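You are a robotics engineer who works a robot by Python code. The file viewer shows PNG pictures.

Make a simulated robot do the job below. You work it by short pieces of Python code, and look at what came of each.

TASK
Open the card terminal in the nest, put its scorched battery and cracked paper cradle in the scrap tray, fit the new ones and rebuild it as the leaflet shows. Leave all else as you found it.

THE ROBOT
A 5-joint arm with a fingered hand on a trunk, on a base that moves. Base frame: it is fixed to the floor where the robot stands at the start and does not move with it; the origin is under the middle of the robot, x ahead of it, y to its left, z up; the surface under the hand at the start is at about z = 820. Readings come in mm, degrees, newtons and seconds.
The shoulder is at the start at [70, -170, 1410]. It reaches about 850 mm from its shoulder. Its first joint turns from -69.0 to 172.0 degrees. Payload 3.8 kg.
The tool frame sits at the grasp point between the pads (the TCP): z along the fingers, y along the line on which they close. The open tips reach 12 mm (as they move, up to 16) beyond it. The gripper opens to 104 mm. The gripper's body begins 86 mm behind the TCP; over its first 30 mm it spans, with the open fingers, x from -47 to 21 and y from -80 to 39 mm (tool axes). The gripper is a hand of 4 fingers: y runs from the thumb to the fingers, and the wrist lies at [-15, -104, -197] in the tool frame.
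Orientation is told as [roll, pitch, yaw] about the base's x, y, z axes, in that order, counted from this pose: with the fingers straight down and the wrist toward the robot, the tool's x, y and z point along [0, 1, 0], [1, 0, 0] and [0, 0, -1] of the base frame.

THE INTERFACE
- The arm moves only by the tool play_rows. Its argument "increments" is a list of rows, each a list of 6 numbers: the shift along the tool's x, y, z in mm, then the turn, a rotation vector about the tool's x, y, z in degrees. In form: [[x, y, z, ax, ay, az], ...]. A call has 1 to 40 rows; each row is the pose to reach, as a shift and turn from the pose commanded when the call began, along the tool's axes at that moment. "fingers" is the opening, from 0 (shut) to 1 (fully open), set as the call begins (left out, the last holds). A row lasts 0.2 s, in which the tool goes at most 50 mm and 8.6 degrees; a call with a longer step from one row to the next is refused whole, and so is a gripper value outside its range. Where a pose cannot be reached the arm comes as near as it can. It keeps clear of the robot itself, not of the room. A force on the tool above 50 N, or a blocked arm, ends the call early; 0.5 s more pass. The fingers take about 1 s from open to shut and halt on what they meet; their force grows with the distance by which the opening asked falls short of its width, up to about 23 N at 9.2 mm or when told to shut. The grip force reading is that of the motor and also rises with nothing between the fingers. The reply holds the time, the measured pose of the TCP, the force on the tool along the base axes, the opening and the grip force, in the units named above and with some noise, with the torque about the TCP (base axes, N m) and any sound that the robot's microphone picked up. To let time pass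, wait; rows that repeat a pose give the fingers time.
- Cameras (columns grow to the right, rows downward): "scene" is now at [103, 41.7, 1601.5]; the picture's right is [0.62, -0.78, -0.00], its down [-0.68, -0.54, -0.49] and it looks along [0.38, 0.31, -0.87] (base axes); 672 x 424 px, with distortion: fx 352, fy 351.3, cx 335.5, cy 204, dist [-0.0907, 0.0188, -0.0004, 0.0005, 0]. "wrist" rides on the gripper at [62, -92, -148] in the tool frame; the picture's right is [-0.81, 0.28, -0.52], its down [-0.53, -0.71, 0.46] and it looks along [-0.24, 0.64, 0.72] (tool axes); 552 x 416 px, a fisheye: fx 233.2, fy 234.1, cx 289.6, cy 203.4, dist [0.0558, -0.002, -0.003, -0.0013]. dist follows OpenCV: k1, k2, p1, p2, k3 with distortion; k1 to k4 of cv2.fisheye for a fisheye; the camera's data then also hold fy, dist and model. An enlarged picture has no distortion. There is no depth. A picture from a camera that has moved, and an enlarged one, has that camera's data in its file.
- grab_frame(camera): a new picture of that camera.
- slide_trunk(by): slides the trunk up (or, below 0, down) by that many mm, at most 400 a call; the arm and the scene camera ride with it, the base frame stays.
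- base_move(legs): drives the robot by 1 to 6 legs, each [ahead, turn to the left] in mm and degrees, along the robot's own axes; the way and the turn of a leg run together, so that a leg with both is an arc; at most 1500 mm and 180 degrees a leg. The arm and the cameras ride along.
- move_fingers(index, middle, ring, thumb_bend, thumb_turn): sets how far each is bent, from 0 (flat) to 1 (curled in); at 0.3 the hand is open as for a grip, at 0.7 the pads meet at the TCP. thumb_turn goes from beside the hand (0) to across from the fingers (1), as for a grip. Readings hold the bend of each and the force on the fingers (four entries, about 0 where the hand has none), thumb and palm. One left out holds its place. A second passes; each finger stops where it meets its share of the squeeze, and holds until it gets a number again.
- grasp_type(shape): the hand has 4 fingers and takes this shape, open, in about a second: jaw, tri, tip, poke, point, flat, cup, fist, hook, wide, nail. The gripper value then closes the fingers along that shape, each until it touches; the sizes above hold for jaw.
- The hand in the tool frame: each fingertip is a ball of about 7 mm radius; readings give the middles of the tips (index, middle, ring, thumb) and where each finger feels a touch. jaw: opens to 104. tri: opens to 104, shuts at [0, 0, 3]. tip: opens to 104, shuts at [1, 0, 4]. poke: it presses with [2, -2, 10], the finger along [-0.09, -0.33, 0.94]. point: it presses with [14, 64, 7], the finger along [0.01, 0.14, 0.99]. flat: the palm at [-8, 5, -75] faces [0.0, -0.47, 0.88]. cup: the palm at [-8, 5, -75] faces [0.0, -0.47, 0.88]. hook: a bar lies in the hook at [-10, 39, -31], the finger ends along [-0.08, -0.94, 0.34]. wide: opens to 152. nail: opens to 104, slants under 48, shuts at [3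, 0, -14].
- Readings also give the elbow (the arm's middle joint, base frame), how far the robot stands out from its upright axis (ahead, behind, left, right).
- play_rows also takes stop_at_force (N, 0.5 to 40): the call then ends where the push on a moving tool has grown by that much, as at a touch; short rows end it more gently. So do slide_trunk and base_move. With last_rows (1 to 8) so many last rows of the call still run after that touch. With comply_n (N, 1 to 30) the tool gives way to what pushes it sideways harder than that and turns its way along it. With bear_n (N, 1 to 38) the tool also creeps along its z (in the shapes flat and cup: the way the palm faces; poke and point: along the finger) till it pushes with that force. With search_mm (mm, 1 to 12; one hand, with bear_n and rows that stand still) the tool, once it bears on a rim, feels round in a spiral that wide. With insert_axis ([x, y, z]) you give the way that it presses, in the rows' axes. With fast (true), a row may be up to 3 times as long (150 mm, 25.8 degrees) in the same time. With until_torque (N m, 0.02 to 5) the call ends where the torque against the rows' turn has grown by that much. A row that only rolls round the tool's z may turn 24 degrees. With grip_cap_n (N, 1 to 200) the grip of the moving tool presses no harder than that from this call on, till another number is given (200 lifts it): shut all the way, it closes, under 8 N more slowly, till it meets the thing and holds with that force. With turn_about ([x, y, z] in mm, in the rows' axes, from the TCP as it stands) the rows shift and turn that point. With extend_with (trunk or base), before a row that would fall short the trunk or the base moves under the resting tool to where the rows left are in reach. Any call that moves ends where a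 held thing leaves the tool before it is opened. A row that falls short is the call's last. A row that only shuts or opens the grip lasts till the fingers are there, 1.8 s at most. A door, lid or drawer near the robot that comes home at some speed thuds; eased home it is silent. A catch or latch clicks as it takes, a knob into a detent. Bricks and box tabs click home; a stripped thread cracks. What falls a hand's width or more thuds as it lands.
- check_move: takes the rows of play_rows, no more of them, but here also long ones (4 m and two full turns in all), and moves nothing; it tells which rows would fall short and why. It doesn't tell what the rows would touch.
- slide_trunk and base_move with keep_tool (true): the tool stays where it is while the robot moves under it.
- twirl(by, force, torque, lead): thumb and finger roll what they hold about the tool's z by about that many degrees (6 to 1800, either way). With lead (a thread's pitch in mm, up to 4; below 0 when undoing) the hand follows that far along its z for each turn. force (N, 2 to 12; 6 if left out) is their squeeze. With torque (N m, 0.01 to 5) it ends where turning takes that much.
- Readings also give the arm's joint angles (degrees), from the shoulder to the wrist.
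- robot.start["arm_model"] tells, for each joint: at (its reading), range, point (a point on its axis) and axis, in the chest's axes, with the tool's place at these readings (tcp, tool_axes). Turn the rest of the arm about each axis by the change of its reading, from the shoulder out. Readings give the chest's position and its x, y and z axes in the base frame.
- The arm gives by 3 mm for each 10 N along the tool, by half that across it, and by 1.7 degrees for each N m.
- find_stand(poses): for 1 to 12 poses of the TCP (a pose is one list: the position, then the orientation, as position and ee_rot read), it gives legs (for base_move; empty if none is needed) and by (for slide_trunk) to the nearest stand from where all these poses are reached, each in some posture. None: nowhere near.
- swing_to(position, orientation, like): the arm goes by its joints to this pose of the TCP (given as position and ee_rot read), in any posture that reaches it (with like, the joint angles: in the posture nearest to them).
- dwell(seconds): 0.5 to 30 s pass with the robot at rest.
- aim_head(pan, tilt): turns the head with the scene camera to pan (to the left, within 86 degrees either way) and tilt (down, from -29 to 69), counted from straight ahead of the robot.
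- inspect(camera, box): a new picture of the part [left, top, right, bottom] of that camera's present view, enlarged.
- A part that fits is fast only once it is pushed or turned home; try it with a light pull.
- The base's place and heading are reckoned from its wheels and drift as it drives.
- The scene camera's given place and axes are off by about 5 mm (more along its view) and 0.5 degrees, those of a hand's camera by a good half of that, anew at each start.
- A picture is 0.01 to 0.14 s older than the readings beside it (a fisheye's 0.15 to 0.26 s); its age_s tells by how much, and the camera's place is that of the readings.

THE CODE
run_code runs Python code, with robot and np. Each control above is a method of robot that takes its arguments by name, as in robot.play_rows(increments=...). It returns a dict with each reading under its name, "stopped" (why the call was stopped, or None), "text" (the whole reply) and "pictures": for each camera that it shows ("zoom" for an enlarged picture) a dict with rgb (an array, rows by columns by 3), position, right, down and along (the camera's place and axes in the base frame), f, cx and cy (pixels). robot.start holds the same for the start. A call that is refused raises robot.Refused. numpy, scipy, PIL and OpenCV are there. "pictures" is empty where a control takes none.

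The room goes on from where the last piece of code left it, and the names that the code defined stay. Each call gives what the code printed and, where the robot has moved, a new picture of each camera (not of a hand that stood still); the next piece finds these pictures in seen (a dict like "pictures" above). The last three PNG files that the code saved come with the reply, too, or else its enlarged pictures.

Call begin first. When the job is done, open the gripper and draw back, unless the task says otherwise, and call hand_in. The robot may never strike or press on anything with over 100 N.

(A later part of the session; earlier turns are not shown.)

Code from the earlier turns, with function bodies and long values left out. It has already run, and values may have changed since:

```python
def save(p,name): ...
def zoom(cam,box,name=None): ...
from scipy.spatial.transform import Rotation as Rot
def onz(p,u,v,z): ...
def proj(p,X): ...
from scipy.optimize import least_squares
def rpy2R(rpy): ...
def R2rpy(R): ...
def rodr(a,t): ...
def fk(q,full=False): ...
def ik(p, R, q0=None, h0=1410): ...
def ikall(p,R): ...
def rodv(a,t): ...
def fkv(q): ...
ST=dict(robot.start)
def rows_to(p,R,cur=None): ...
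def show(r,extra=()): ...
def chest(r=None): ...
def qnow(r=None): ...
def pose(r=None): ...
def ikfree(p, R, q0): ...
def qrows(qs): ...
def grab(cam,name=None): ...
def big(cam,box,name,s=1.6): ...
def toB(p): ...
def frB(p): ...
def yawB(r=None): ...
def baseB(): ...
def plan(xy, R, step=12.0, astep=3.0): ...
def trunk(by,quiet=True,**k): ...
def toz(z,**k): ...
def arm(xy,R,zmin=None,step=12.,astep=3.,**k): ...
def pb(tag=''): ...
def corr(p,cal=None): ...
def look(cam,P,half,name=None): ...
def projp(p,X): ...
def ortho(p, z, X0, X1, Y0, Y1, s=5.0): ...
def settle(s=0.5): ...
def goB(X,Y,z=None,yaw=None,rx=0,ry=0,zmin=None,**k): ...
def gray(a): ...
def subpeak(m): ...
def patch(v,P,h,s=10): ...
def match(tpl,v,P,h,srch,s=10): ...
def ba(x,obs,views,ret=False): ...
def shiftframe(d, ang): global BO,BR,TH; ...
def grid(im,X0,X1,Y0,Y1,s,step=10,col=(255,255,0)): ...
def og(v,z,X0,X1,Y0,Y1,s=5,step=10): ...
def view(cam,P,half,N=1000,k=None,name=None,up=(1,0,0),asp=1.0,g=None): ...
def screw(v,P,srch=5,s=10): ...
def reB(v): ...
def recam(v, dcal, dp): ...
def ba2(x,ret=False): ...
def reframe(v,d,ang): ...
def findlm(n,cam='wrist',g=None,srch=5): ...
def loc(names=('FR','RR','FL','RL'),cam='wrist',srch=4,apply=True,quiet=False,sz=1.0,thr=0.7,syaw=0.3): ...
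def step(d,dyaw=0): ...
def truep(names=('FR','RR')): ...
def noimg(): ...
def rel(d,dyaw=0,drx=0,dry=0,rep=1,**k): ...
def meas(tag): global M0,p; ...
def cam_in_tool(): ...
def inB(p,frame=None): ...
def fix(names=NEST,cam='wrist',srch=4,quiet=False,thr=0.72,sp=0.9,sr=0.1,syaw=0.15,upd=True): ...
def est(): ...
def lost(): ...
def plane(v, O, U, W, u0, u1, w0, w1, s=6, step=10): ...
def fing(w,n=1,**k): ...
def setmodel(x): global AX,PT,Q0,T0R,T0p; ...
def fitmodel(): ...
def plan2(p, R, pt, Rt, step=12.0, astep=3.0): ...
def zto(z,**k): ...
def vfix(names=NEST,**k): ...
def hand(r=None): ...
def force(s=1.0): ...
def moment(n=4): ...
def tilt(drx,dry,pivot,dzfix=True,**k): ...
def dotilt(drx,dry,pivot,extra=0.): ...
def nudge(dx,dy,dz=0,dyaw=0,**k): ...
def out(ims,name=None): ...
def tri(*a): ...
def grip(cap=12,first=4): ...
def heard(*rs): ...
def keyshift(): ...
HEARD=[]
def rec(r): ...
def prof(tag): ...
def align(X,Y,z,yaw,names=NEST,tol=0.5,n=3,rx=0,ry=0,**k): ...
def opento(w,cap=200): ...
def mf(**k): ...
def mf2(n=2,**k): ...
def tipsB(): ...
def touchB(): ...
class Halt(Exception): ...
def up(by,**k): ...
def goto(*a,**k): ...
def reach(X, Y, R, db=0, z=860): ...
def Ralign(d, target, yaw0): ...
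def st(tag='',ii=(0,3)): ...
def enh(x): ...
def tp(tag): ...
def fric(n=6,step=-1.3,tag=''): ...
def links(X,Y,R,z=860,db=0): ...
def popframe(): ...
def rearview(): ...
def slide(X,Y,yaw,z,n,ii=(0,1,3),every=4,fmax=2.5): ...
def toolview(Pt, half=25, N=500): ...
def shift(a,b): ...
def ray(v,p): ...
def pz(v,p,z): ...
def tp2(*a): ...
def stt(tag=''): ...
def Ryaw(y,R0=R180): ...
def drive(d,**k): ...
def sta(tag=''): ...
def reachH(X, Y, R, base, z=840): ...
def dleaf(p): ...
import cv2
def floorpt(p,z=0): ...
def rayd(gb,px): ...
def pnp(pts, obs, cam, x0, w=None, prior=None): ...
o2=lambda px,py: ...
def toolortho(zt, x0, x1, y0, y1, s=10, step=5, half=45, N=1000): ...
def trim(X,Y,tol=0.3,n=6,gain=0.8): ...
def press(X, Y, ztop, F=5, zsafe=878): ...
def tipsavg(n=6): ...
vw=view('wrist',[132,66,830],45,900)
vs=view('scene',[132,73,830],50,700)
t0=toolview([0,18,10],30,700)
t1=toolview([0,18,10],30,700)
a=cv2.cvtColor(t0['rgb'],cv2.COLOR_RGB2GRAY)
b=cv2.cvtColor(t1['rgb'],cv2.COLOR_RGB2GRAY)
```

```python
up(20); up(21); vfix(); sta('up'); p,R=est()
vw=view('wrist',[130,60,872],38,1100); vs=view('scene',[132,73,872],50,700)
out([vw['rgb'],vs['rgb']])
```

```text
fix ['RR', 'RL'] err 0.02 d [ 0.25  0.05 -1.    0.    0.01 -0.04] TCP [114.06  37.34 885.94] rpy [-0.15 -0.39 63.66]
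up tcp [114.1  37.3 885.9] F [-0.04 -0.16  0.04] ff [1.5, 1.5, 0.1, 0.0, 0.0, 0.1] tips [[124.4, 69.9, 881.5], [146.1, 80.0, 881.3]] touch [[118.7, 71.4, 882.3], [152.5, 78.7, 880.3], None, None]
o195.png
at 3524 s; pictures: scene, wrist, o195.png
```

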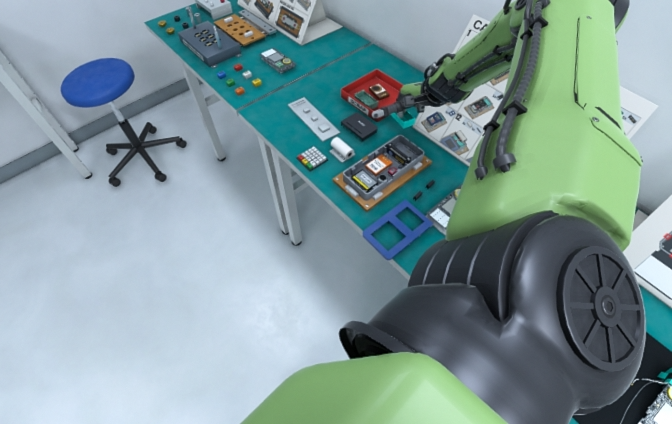

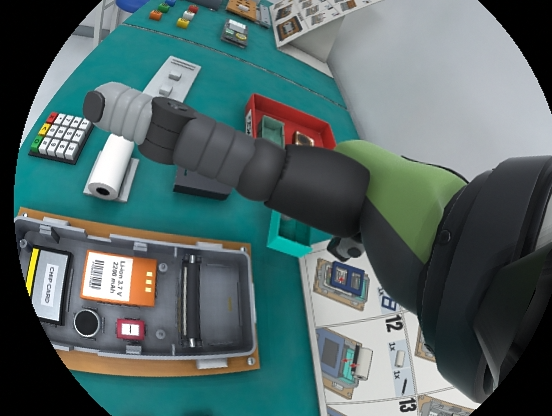

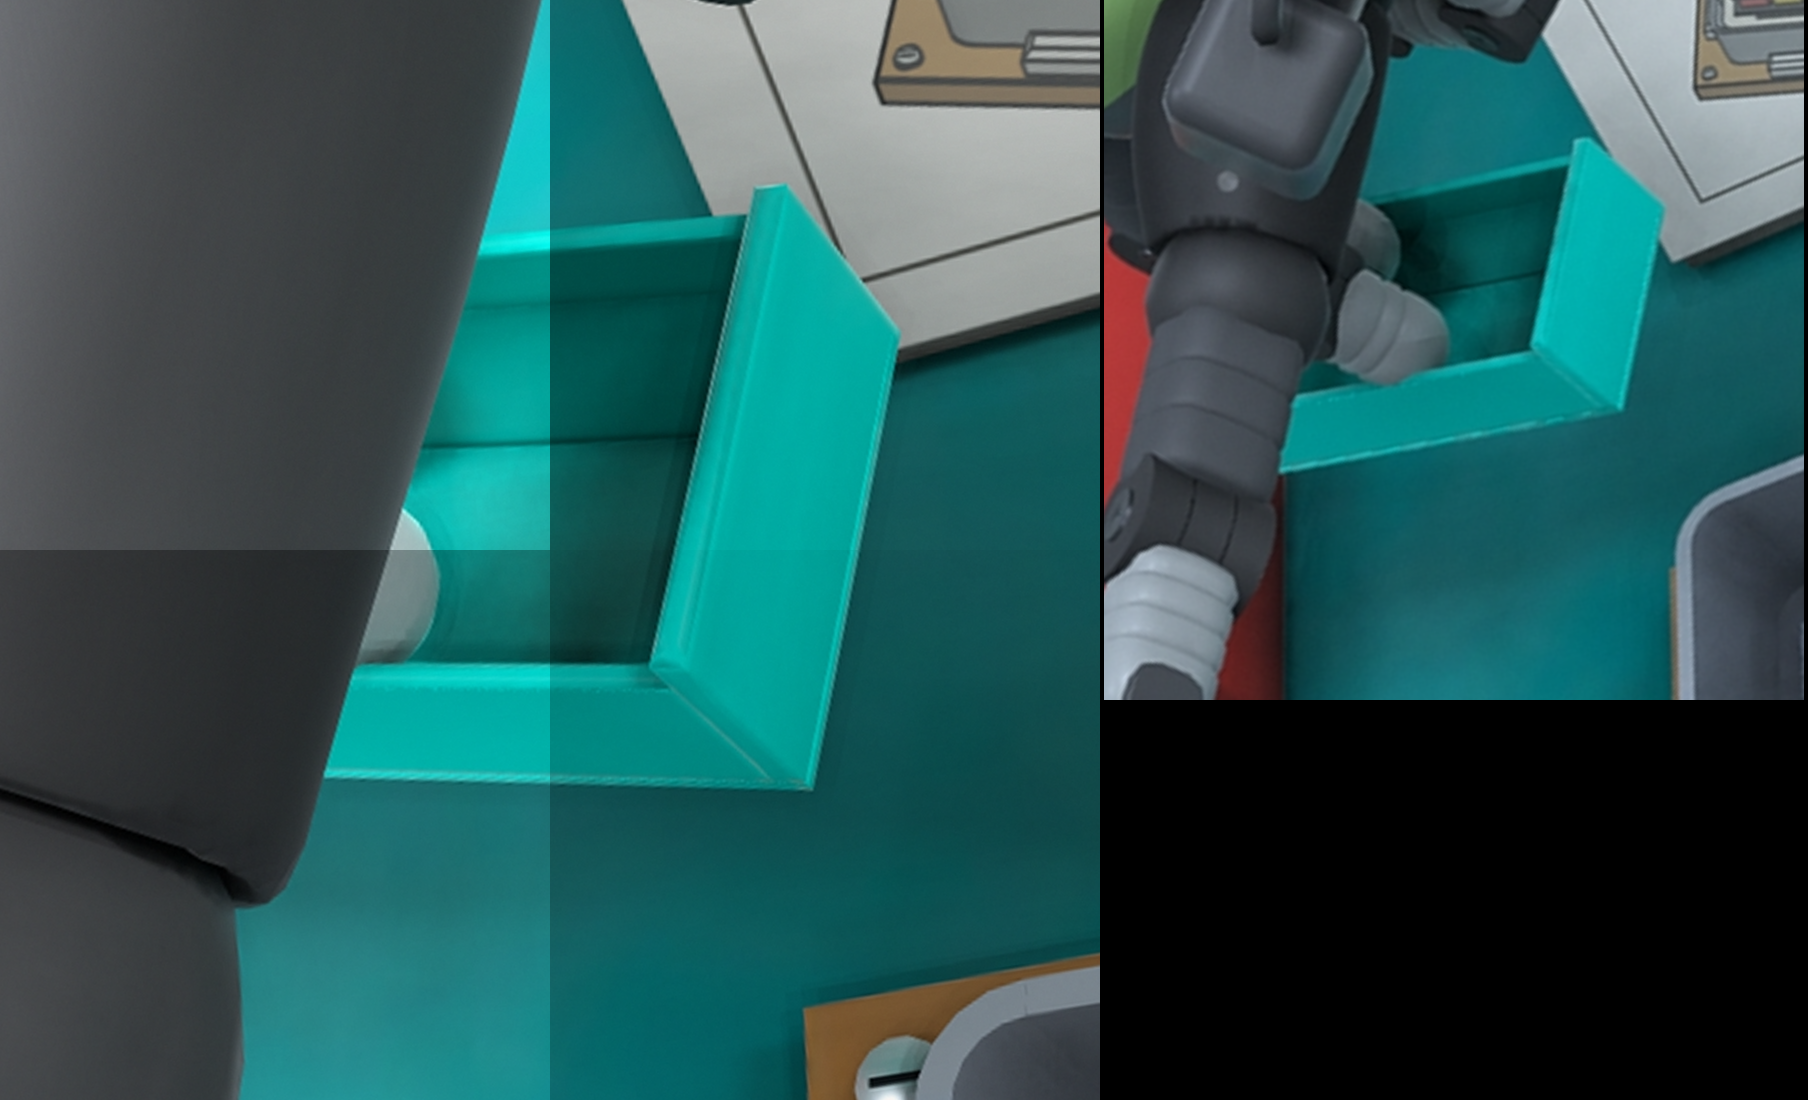

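```python
def pnp2(v,items,x0,prior=None,sig=0.12):
    # items: (model point with at most one None coordinate, pixel)
    cam=np.array(v['position']); D=np.array([ray(v,px) for _,px in items])
    def res(x):
        Rm=Rot.from_euler('xyz',x[3:],degrees=True).as_matrix(); r=[]
        for (m,_),d in zip(items,D):
            P=x[:3]+Rm@np.array([0 if a is None else a for a in m],float)-cam
            if None in m:
                n=np.cross(d,Rm[:,list(m).index(None)]); r+=[P@n/np.linalg.norm(n),0,0]
            else: r+=list(P-(P@d)*d)
        r=np.array(r)/sig
        return r if prior is None else np.r_[r,(x-np.array(x0))/np.array(prior)]
    s=least_squares(res,np.array(x0,float)); C=np.linalg.inv(s.jac.T@s.jac)
    print('pose',s.x.round(2),'sd',np.sqrt(np.diag(C)).round(2),'res',(np.linalg.norm(s.fun[:3*len(items)].reshape(-1,3),axis=1)*sig).round(2)); return s.x
it=[((17.1,-29.6,20.5),(755,187)),((17.1,-32,20.5),(785,184)),((17.1,-32,0),(900,335)),((-17.1,-32,0),(812,790)),((-17.1,-29.6,20.5),(651,665)),
    ((-17.1,None,0),(325,777)),((-15.4,None,17.6),(357,664)),((17.1,None,17.6),(482,234)),((17.1,None,17.6),(745,215))]
xc=pnp2(vw,it,[134,74,866,0,0,-10]); print(p,R2rpy(R))
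Rc=Rot.from_euler('xyz',xc[3:],degrees=True).as_matrix(); CT=(R.T@(xc[:3]-p),R.T@Rc); print('in tool',CT[0])
Rt=CT[1].T; print('hand rpy for level cradle',R2rpy(Rt),'TCP',np.array([76.5,0,834])-Rt@CT[0])
```

```text
pose [135.97  71.16 864.32  -0.29  -2.   -14.19] sd [0.3  0.16 0.46 0.33 0.24 0.18] res [0.25 0.1  0.19 0.31 0.14 0.01 0.34 0.1  0.15]
[114.06  37.34 885.94] [-0.15 -0.39 63.66]
in tool [-4.57 39.89 21.91]
hand rpy for level cradle [ 1.87 -0.25 77.85] TCP [ 64.32 -38.28 855.87]
at 3524 s; pictures: none, as the robot has not moved
```

```python
vw=view('wrist',[76,0,837],45,1100)
out([og(vw,837,50,100,-45,45,12,5)])
```

```text
o196.png
at 3524 s; pictures: o196.png
```

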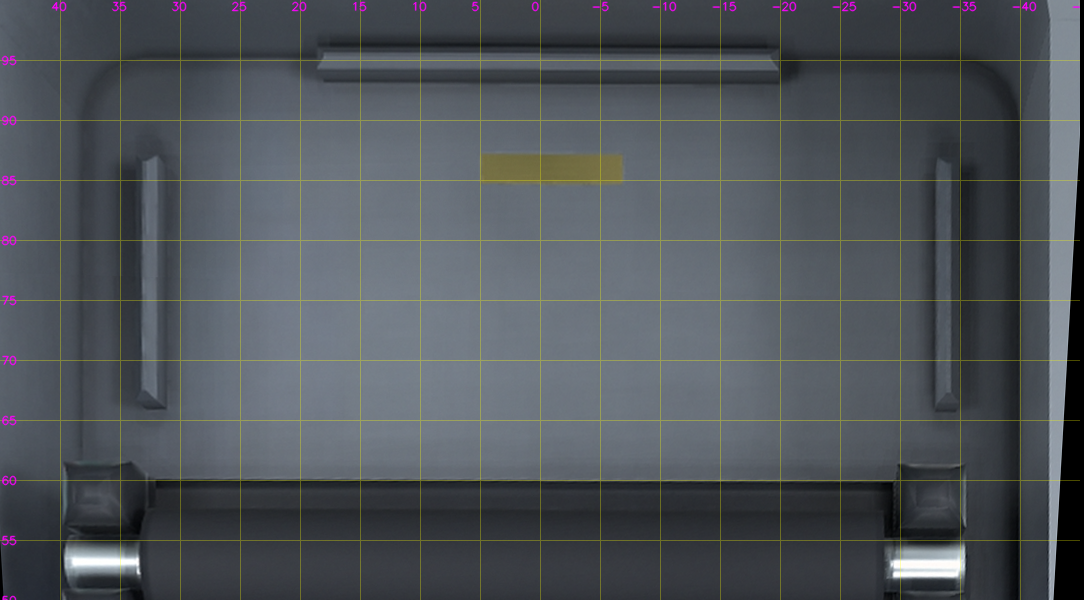

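```python
goto(64.8,-38.8,884,77.65,1.87,-0.25,step=6,astep=1.5); vfix(); vfix(); sta('over'); p,R=est()
def cradle_pred():
    p,R=est(); return np.r_[p+R@CT[0],Rot.from_matrix(R@CT[1]).as_euler('xyz',degrees=True)]
def overlay(v,x,col=(255,0,255)):
    Rm=Rot.from_euler('xyz',x[3:],degrees=True).as_matrix(); im=v['rgb'].copy()
    for m in [(17.1,-29.6,20.5),(17.1,-32,20.5),(17.1,-32,0),(-17.1,-32,0),(-17.1,-29.6,20.5),(-17.1,0,0),(-15.4,0,17.6),(17.1,-10,17.6),(-17.1,-15,0),(-15.4,-15,17.6),(17.1,-22,17.6)]:
        u=projp(v,x[:3]+Rm@np.array(m)).ravel(); cv2.circle(im,(int(round(u[0])),int(round(u[1]))),3,col,1)
    return im
x=cradle_pred(); print(x.round(2))
vw=view('wrist',x[:3]+[0,-14,8],36,1100); vs=view('scene',x[:3],50,700)
out([overlay(vw,x),vs['rgb']])
```

```text
fix ['FR', 'RR'] err 0.01 d [ 1.43  0.33  0.14  0.02 -0.06 -0.14] TCP [ 65.47 -39.1  884.  ] rpy [ 2.01 -0.55 77.53]
fix ['FR', 'RR'] err 0.01 d [ 1.09 -0.05 -0.33 -0.01 -0.04 -0.12] TCP [ 65.14 -39.66 883.5 ] rpy [ 2.03 -0.52 77.53]
over tcp [ 65.1 -39.7 883.5] F [-0.38  0.11 -0.06] ff [1.2, 1.3, 0.0, 0.0, 0.0, 0.0] tips [[67.2, -5.6, 879.3], [85.9, 9.5, 878.6]] touch [[61.7, -5.3, 879.9], [92.4, 9.6, 875.4], None, None]
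[ 77.5   -1.33 861.8    0.3    0.1   -0.31]
o197.png
at 3531 s; pictures: scene, wrist, o197.png
```

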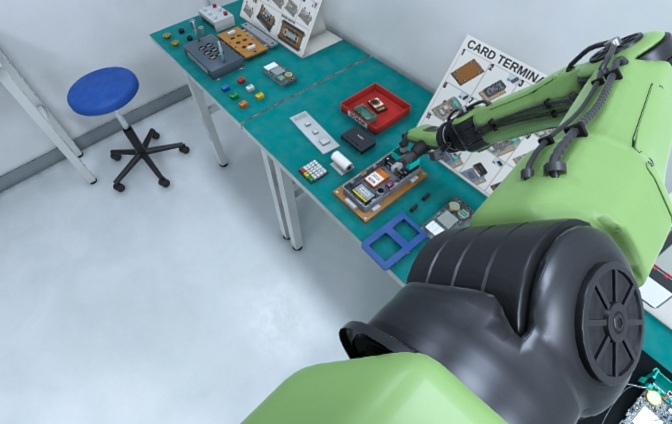

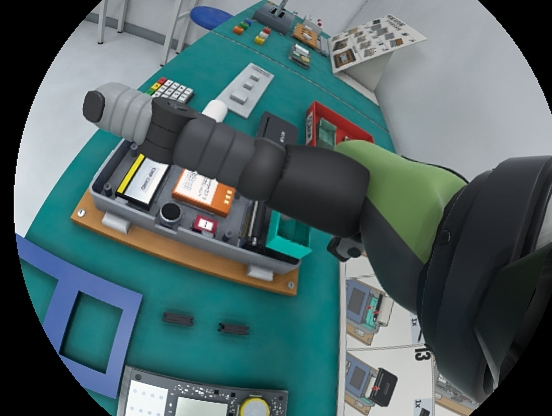

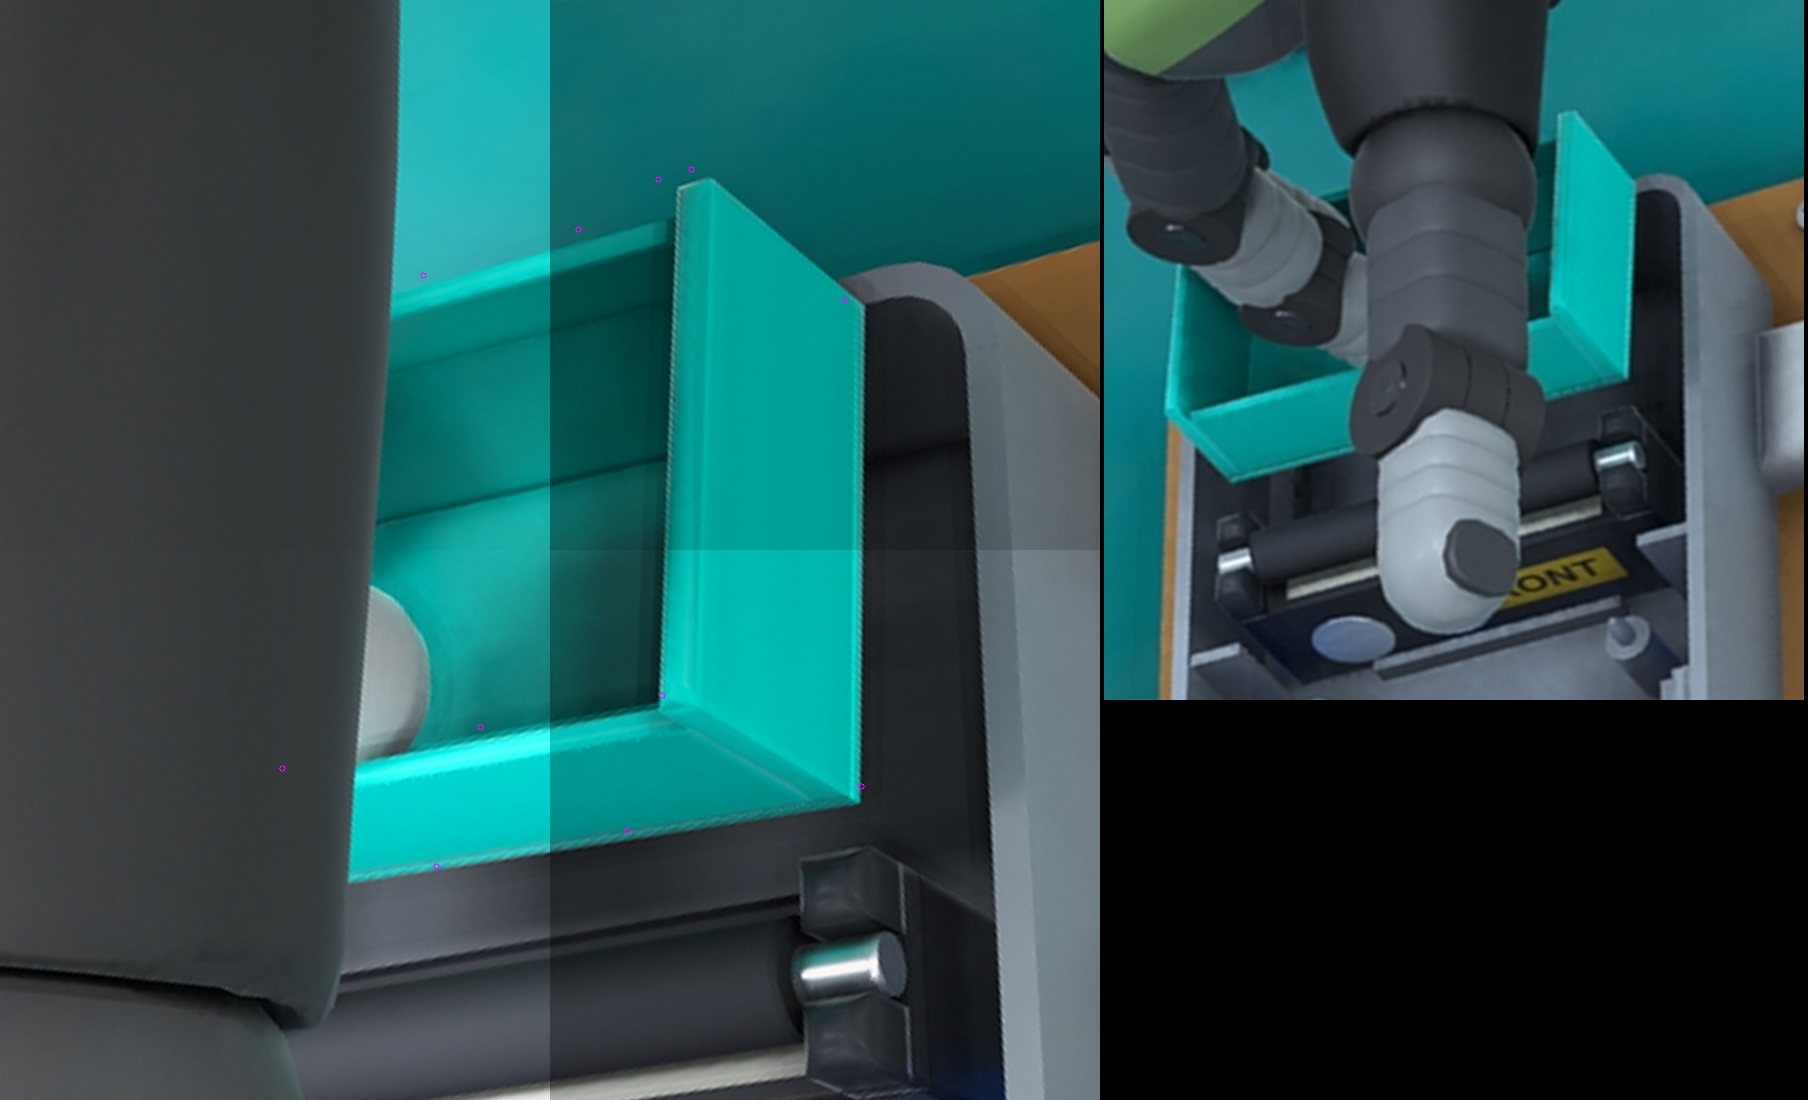

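```python
it=[((17.1,-29.6,20.5),(678,188)),((17.1,-32,20.5),(710,178)),((17.1,-32,0),(865,304)),((-17.1,-32,0),(860,802)),((-17.1,-29.6,20.5),(659,707)),
    ((-17.1,None,0),(350,884)),((-15.4,None,17.6),(357,765)),((17.1,None,17.6),(392,295)),((17.1,None,17.6),(675,217))]
xc=pnp2(vw,it,x); p,R=est()
Rc=Rot.from_euler('xyz',xc[3:],degrees=True).as_matrix(); CT=(R.T@(xc[:3]-p),R.T@Rc); print('in tool',CT[0])
Rt=Rot.from_euler('z',0.3,degrees=True).as_matrix()@CT[1].T; e=R2rpy(Rt); T=np.array([77,-0.55,834])-Rt@CT[0]; print('hand rpy',e,'TCP',T)
goto(T[0],T[1],est()[0][2]-1.5,e[2],e[0],e[1],step=6,astep=1.5); vfix(); trim(T[0],T[1],tol=0.5,n=2)
r=zto(T[2]+17,stop_at_force=1.5); vfix(); sta('in well')
x=cradle_pred(); print(x.round(2))
vw=view('wrist',x[:3]+[0,-14,8],36,1100); vs=view('scene',x[:3],50,700)
out([overlay(vw,x),vs['rgb']])
```

```text
pose [ 77.37  -2.39 861.14  -1.09   0.39  -2.24] sd [0.24 0.21 0.46 0.33 0.24 0.17] res [0.26 0.19 0.4  0.4  0.22 0.01 0.41 0.16 0.15]
in tool [-4.7  38.82 22.55]
hand rpy [ 1.84 -1.67 80.08] TCP [ 66.29 -38.74 855.55]
fix ['FR', 'RR'] err 0.01 d [ 1.53 -0.77 -0.21 -0.03 -0.08  0.  ] TCP [ 66.15 -39.05 882.4 ] rpy [ 1.54 -1.12 80.2 ]
trim [ 66.15 -39.05 882.4 ] [ 1.54 -1.12 80.2 ] steps 0
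fix ['FR', 'RR'] err 0.01 d [ 0.41  0.56 -0.36  0.02 -0.02  0.01] TCP [ 66.01 -39.01 872.85] rpy [ 1.57 -1.14 80.21]
in well tcp [ 66.  -39.  872.8] F [-0.06  0.06 -0.19] ff [1.1, 1.2, 0.1, 0.1, 0.0, 0.1] tips [[65.4, -4.8, 869.7], [84.6, 10.9, 867.9]] touch [[60.7, -4.6, 869.6], [90.2, 11.8, 866.1], None, None]
[ 76.71  -1.01 850.95  -0.57  -0.18   0.43]
o198.png
at 3535 s; pictures: scene, wrist, o198.png
```

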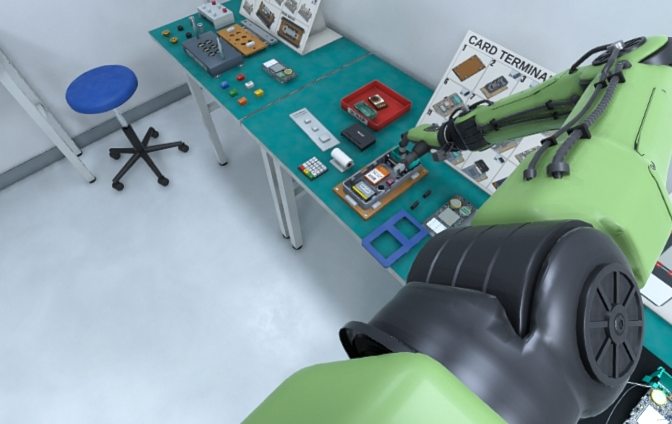

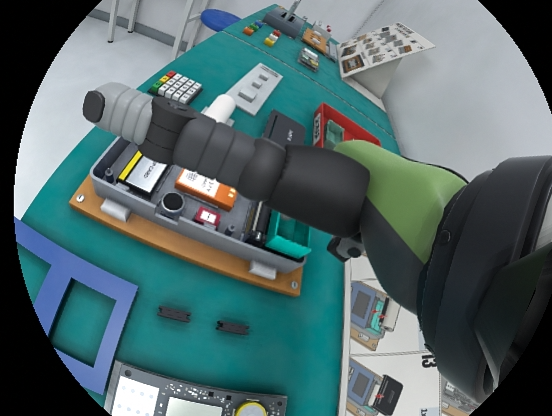

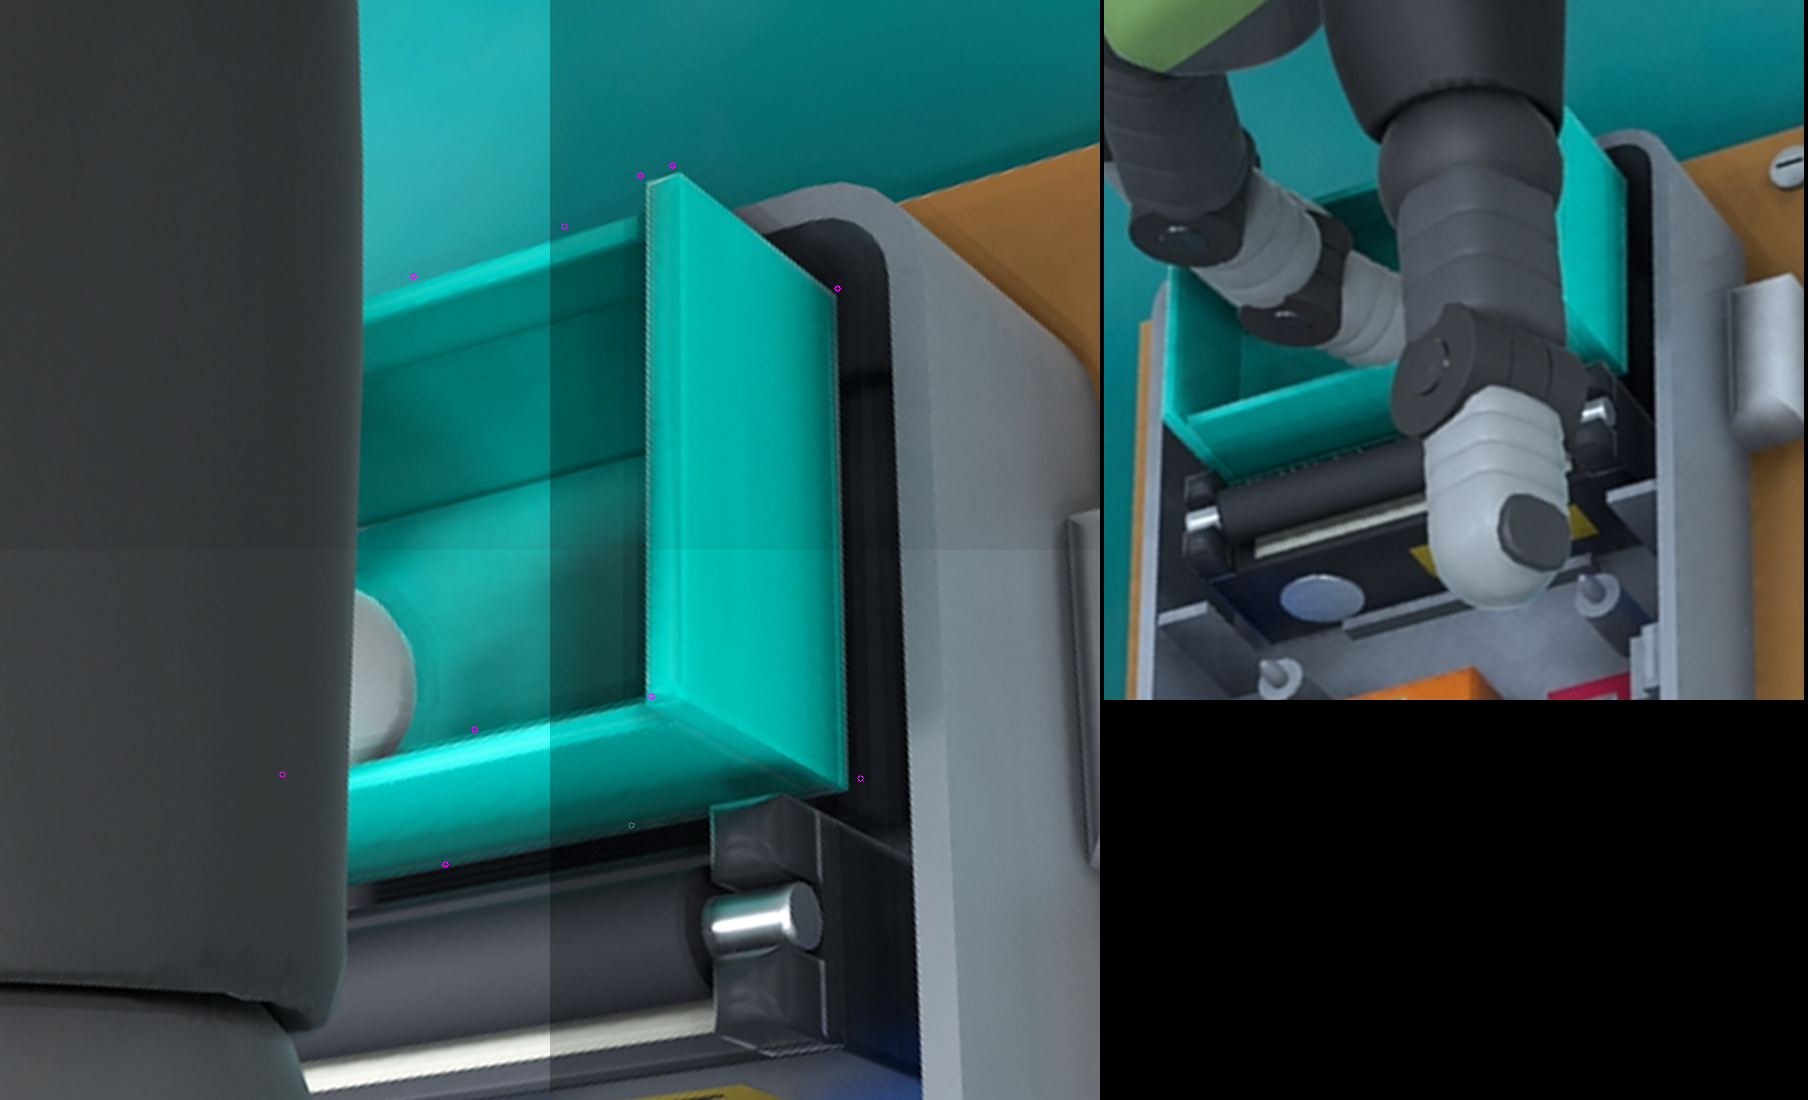

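```python
it=[((17.1,-29.6,20.5),(647,184)),((17.1,-32,20.5),(680,173)),((17.1,-32,0),(836,295)),((-17.1,-32,0),(848,789)),((-17.1,-29.6,20.5),(647,700)),
    ((-17.1,None,0),(350,886)),((-15.4,None,17.6),(352,765)),((17.1,None,17.6),(365,298)),((17.1,None,17.6),(642,213))]
xc=pnp2(vw,it,x); p,R=est()
Rc=Rot.from_euler('xyz',xc[3:],degrees=True).as_matrix(); CT=(R.T@(xc[:3]-p),R.T@Rc); print('in tool',CT[0])
e=R2rpy(R); dyaw=0.1-xc[5]; Rt=Rot.from_euler('z',dyaw,degrees=True).as_matrix()@R; T=np.array([77,-0.55,834])-Rt@CT[0]; print('dyaw',dyaw,'TCP',T,'now',p)
nudge(T[0]-p[0],T[1]-p[1],0,dyaw); vfix(quiet=True)
r=zto(T[2]+6,stop_at_force=1.5); vfix(); trim(T[0],T[1],tol=0.4,n=2); sta('above ribs')
r=zto(T[2]-0.5,stop_at_force=1.5); vfix(); sta('down')
x=cradle_pred(); print(x.round(2))
vw=view('wrist',x[:3]+[0,-14,14],36,1100); vs=view('scene',x[:3]+[0,0,12],50,700)
out([overlay(vw,x),vs['rgb']])
```

```text
pose [ 76.44  -0.44 850.81   0.27   0.46   0.06] sd [0.24 0.23 0.46 0.33 0.24 0.18] res [0.18 0.19 0.35 0.35 0.19 0.04 0.34 0.12 0.11]
in tool [-4.35 39.34 22.71]
dyaw 0.042875962319732945 TCP [ 66.6  -39.13 856.04] now [ 66.01 -39.01 872.85]
fix ['FR', 'RR'] err 0.01 d [ 0.29 -0.23 -0.52 -0.02 -0.01 -0.06] TCP [ 67.29 -39.34 862.38] rpy [ 1.5  -1.12 80.18]
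trim [ 67.19 -38.67 861.8 ] [ 1.58 -1.12 80.23] steps 1
above ribs tcp [ 67.2 -38.7 861.8] F [ 0.08 -0.12 -0.15] ff [0.9, 1.0, 0.0, 0.1, 0.0, 0.0] tips [[66.6, -4.5, 858.6], [86.7, 10.8, 857.9]] touch [[62.4, -4.2, 859.0], [92.0, 12.4, 856.9], None, None]
fix ['FR', 'RR'] err 0.01 d [-0.03  0.43 -0.35  0.01  0.01 -0.06] TCP [ 67.05 -39.09 856.14] rpy [ 1.58 -1.22 80.23]
down tcp [ 67.1 -39.1 856.1] F [-0.26 -0.13  0.03] ff [0.9, 1.4, 0.1, 0.0, 0.0, 0.0] tips [[66.4, -4.9, 853.0], [86.4, 10.4, 852.2]] touch [[61.2, -4.4, 853.4], [92.4, 9.9, 850.8], None, None]
[ 77.47  -0.48 834.17   0.36   0.47   0.07]
o199.png
at 3543 s; pictures: scene, wrist, o199.png
```

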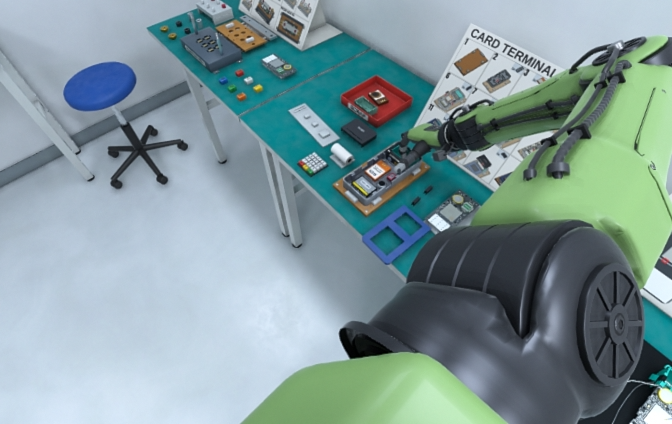

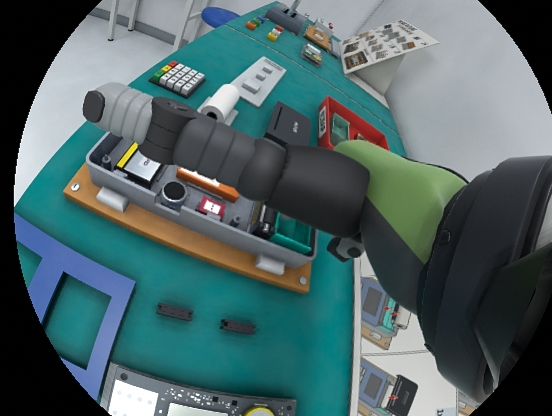

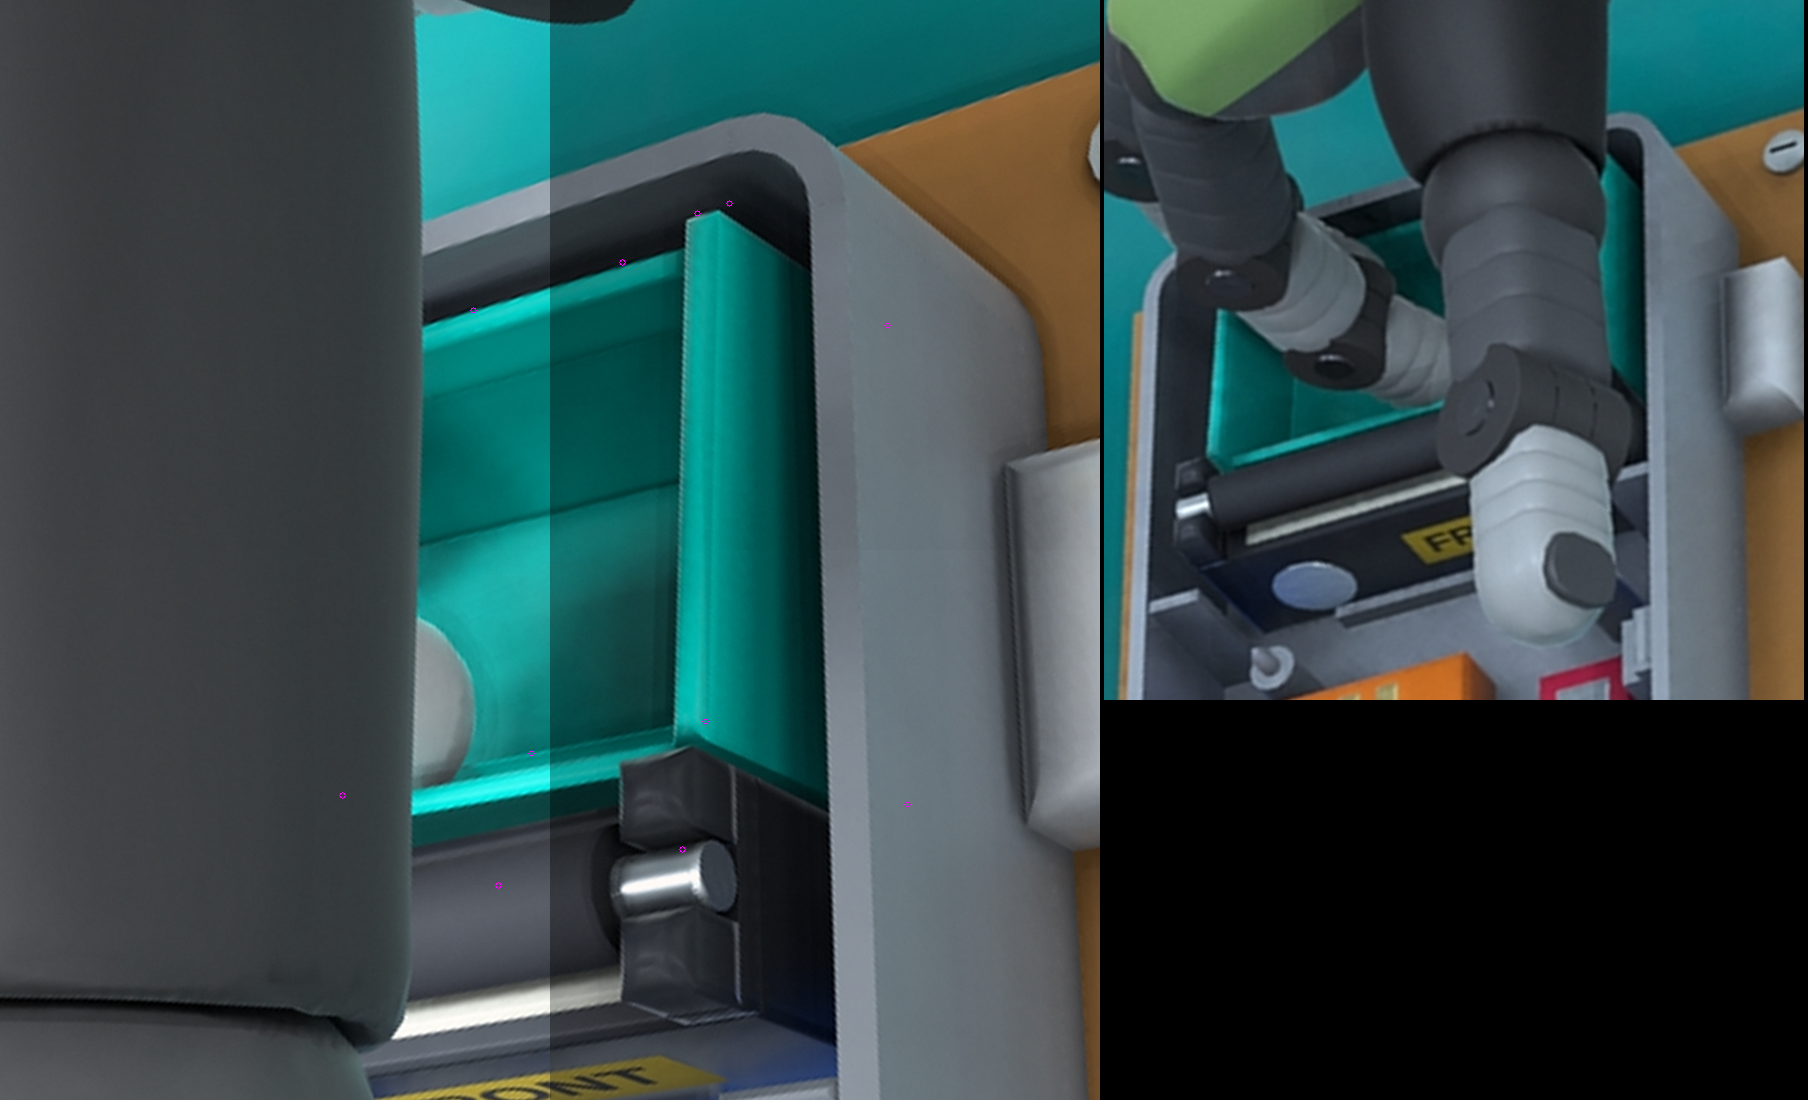

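```python
n=len(HEARD)
for i in range(4):
    r=up(-1.2,stop_at_force=3.5); sta('p%d'%i)
    if len(HEARD)>n or force(0.6)[2]>4: break
vfix(); x=np.array([77,-0.55,834,0,0,-0.2])
vw=view('wrist',x[:3]+[0,-14,14],36,1100); vs=view('scene',x[:3]+[0,0,12],50,700)
out([overlay(vw,x),vs['rgb']])
```

```text
p0 tcp [ 67.1 -39.1 854.9] F [-0.8  -0.27  1.19] ff [0.8, 1.9, 0.1, 0.0, 0.1, 0.0] tips [[66.4, -4.9, 851.8], [86.4, 10.4, 851.0]] touch [[59.9, -4.5, 851.3], [91.7, 11.7, 847.9], None, None]
p1 tcp [ 67.1 -39.1 853.7] F [-0.91 -0.21  2.75] ff [1.0, 2.8, 0.1, 0.1, 0.1, 0.0] tips [[66.4, -4.9, 850.6], [86.6, 9.7, 849.5]] touch [[60.3, -4.2, 850.5], [92.0, 11.4, 843.5], None, None]
t 3547.4 pos [607.0, 150.3, 851.9] rot [1.5, -1.6, 87.5] F [0.3, 0.0, 0.9] w 144.0 h 1291.9 q [-51.7, 88.7, 82.1, 0.6, 100.3] stop the force on the tool changed by as much as was asked; the commanded pose is now the measured one
p2 tcp [ 67.1 -39.1 851.6] F [-0.33 -0.85  1.45] ff [2.1, 2.5, 0.1, 0.0, 0.0, 0.1] tips [[67.1, -5.3, 848.4], [86.6, 9.7, 847.4]] touch [[61.9, -3.7, 847.4], [91.0, 11.9, 840.1], None, None]
p3 tcp [ 67.1 -39.1 850.4] F [-0.71 -1.22  3.68] ff [2.4, 3.4, 0.0, 0.1, 0.0, 0.1] tips [[67.4, -4.8, 846.8], [86.6, 9.7, 846.2]] touch [[61.9, -3.9, 846.1], [90.2, 11.8, 838.8], None, None]
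fix ['FR', 'RR'] err 0.00 d [-0.44  0.67  0.41  0.03  0.02  0.02] TCP [ 66.79 -37.72 853.63] rpy [ 1.45 -1.91 80.4 ]
o200.png
at 3551 s; pictures: scene, wrist, o200.png
```

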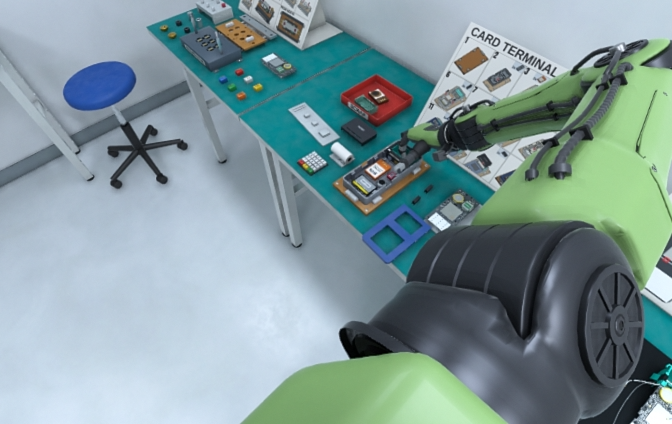

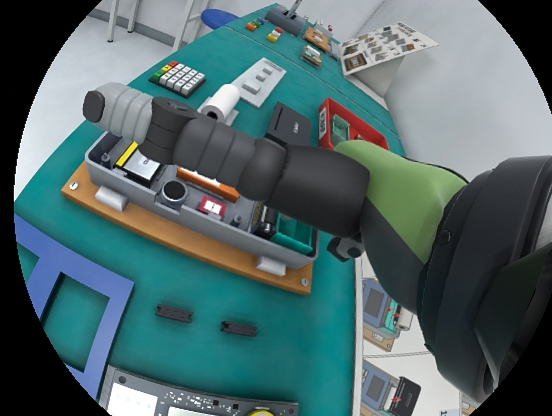

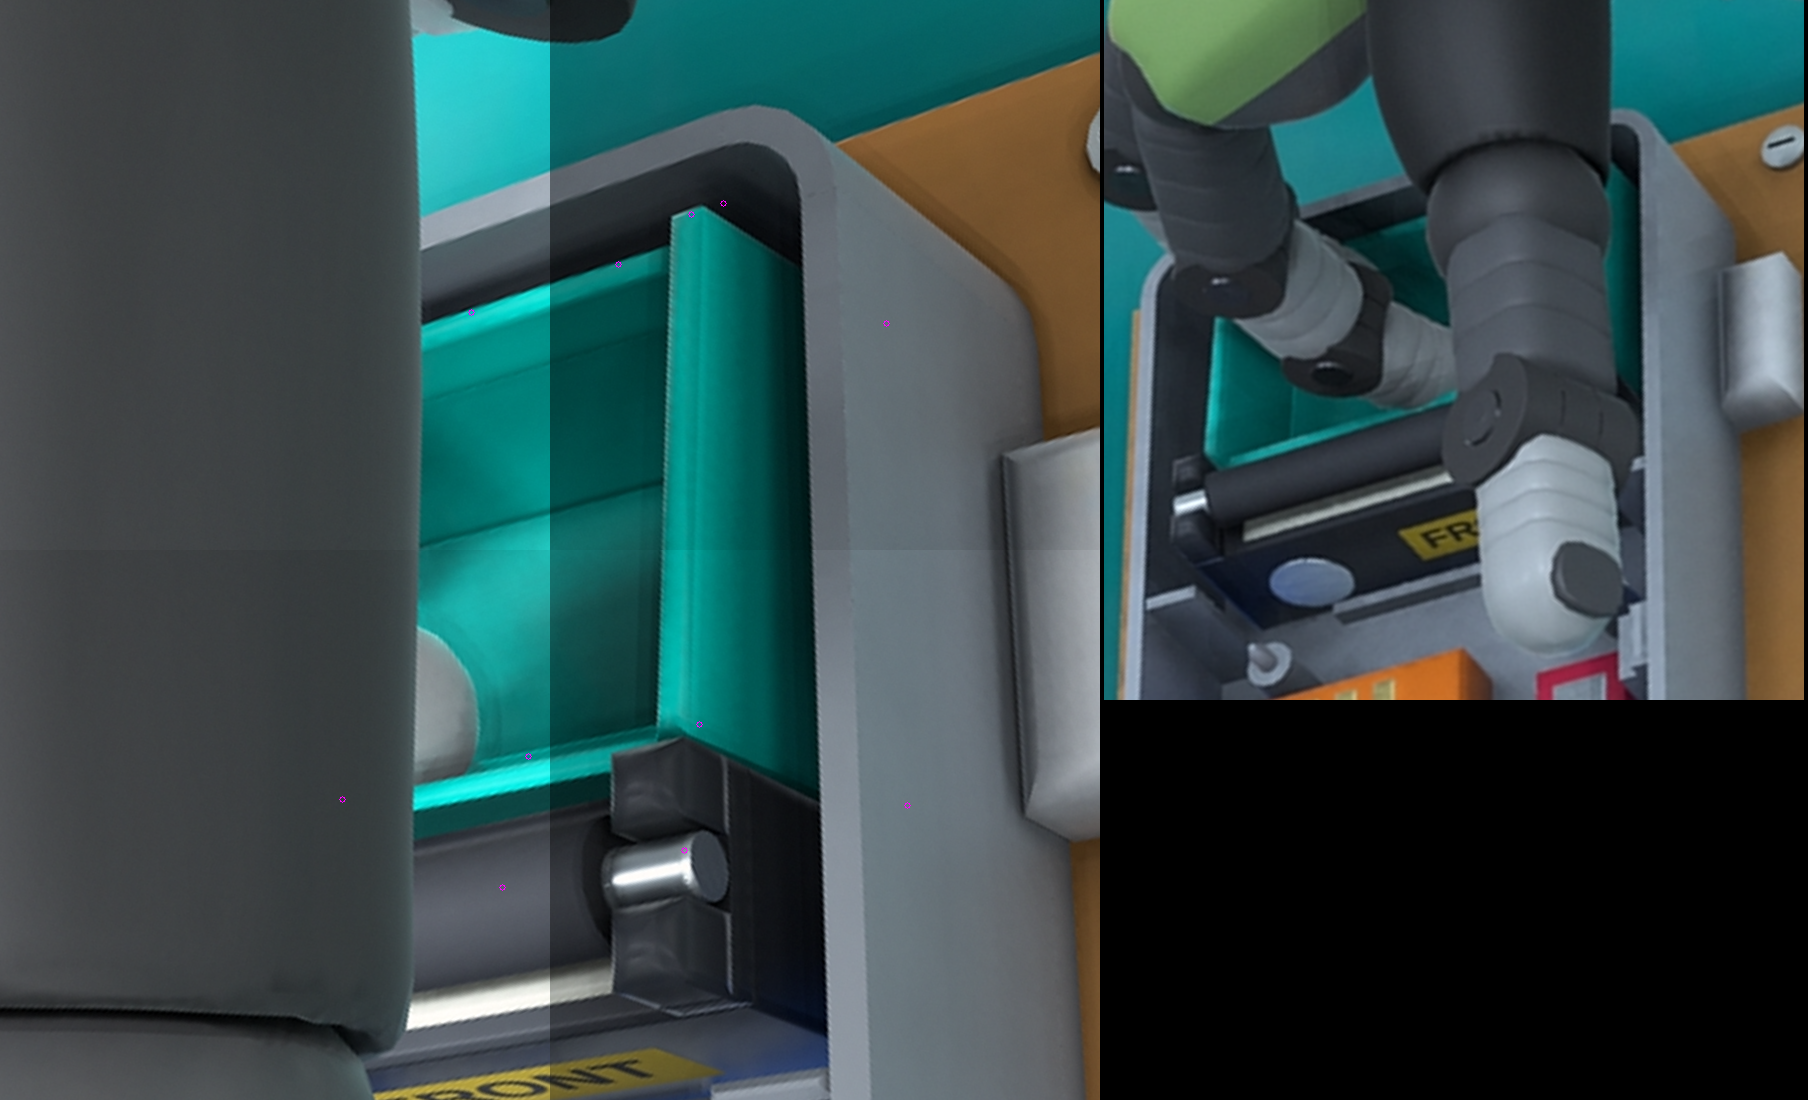

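```python
up(2.5); sta('eased'); mf(index=0.45,middle=0.39); sta('a'); mf(index=0.415,middle=0.425); sta('b'); print(ST['bend'])
up(6,stop_at_force=2); sta('up'); 
vw=view('wrist',x[:3]+[0,-14,14],36,1100); vs=view('scene',x[:3]+[0,0,12],50,700)
out([overlay(vw,x),vs['rgb']])
```

```text
eased tcp [ 66.8 -37.7 856.1] F [-0.34 -0.2   0.64] ff [1.4, 1.8, 0.0, 0.0, 0.1, 0.1] tips [[67.0, -3.3, 852.9], [86.2, 11.2, 852.6]] touch [[60.7, -2.3, 855.3], [91.2, 13.0, 847.4], None, None]
a tcp [ 66.8 -37.7 856.1] F [ 0.23 -0.03 -0.01] ff [0.0, 0.1, 0.1, 0.1, 0.0, 0.0] tips [[68.1, 4.3, 853.7], [84.5, 7.2, 852.8]] touch []
b tcp [ 66.8 -37.7 856.1] F [ 0.33 -0.18 -0.05] ff [0.2, 0.1, 0.0, 0.1, 0.0, 0.0] tips [[68.2, 6.6, 853.4], [84.8, 3.5, 853.3]] touch []
[0.41, 0.42, 0.95, 0.0, 0.03]
up tcp [ 66.8 -37.7 862.1] F [-0.06 -0.32 -0.12] ff [0.0, 0.1, 0.1, 0.1, 0.1, 0.1] tips [[68.2, 6.6, 859.4], [84.8, 3.5, 859.3]] touch []
o201.png
at 3557 s; pictures: scene, wrist, o201.png
```

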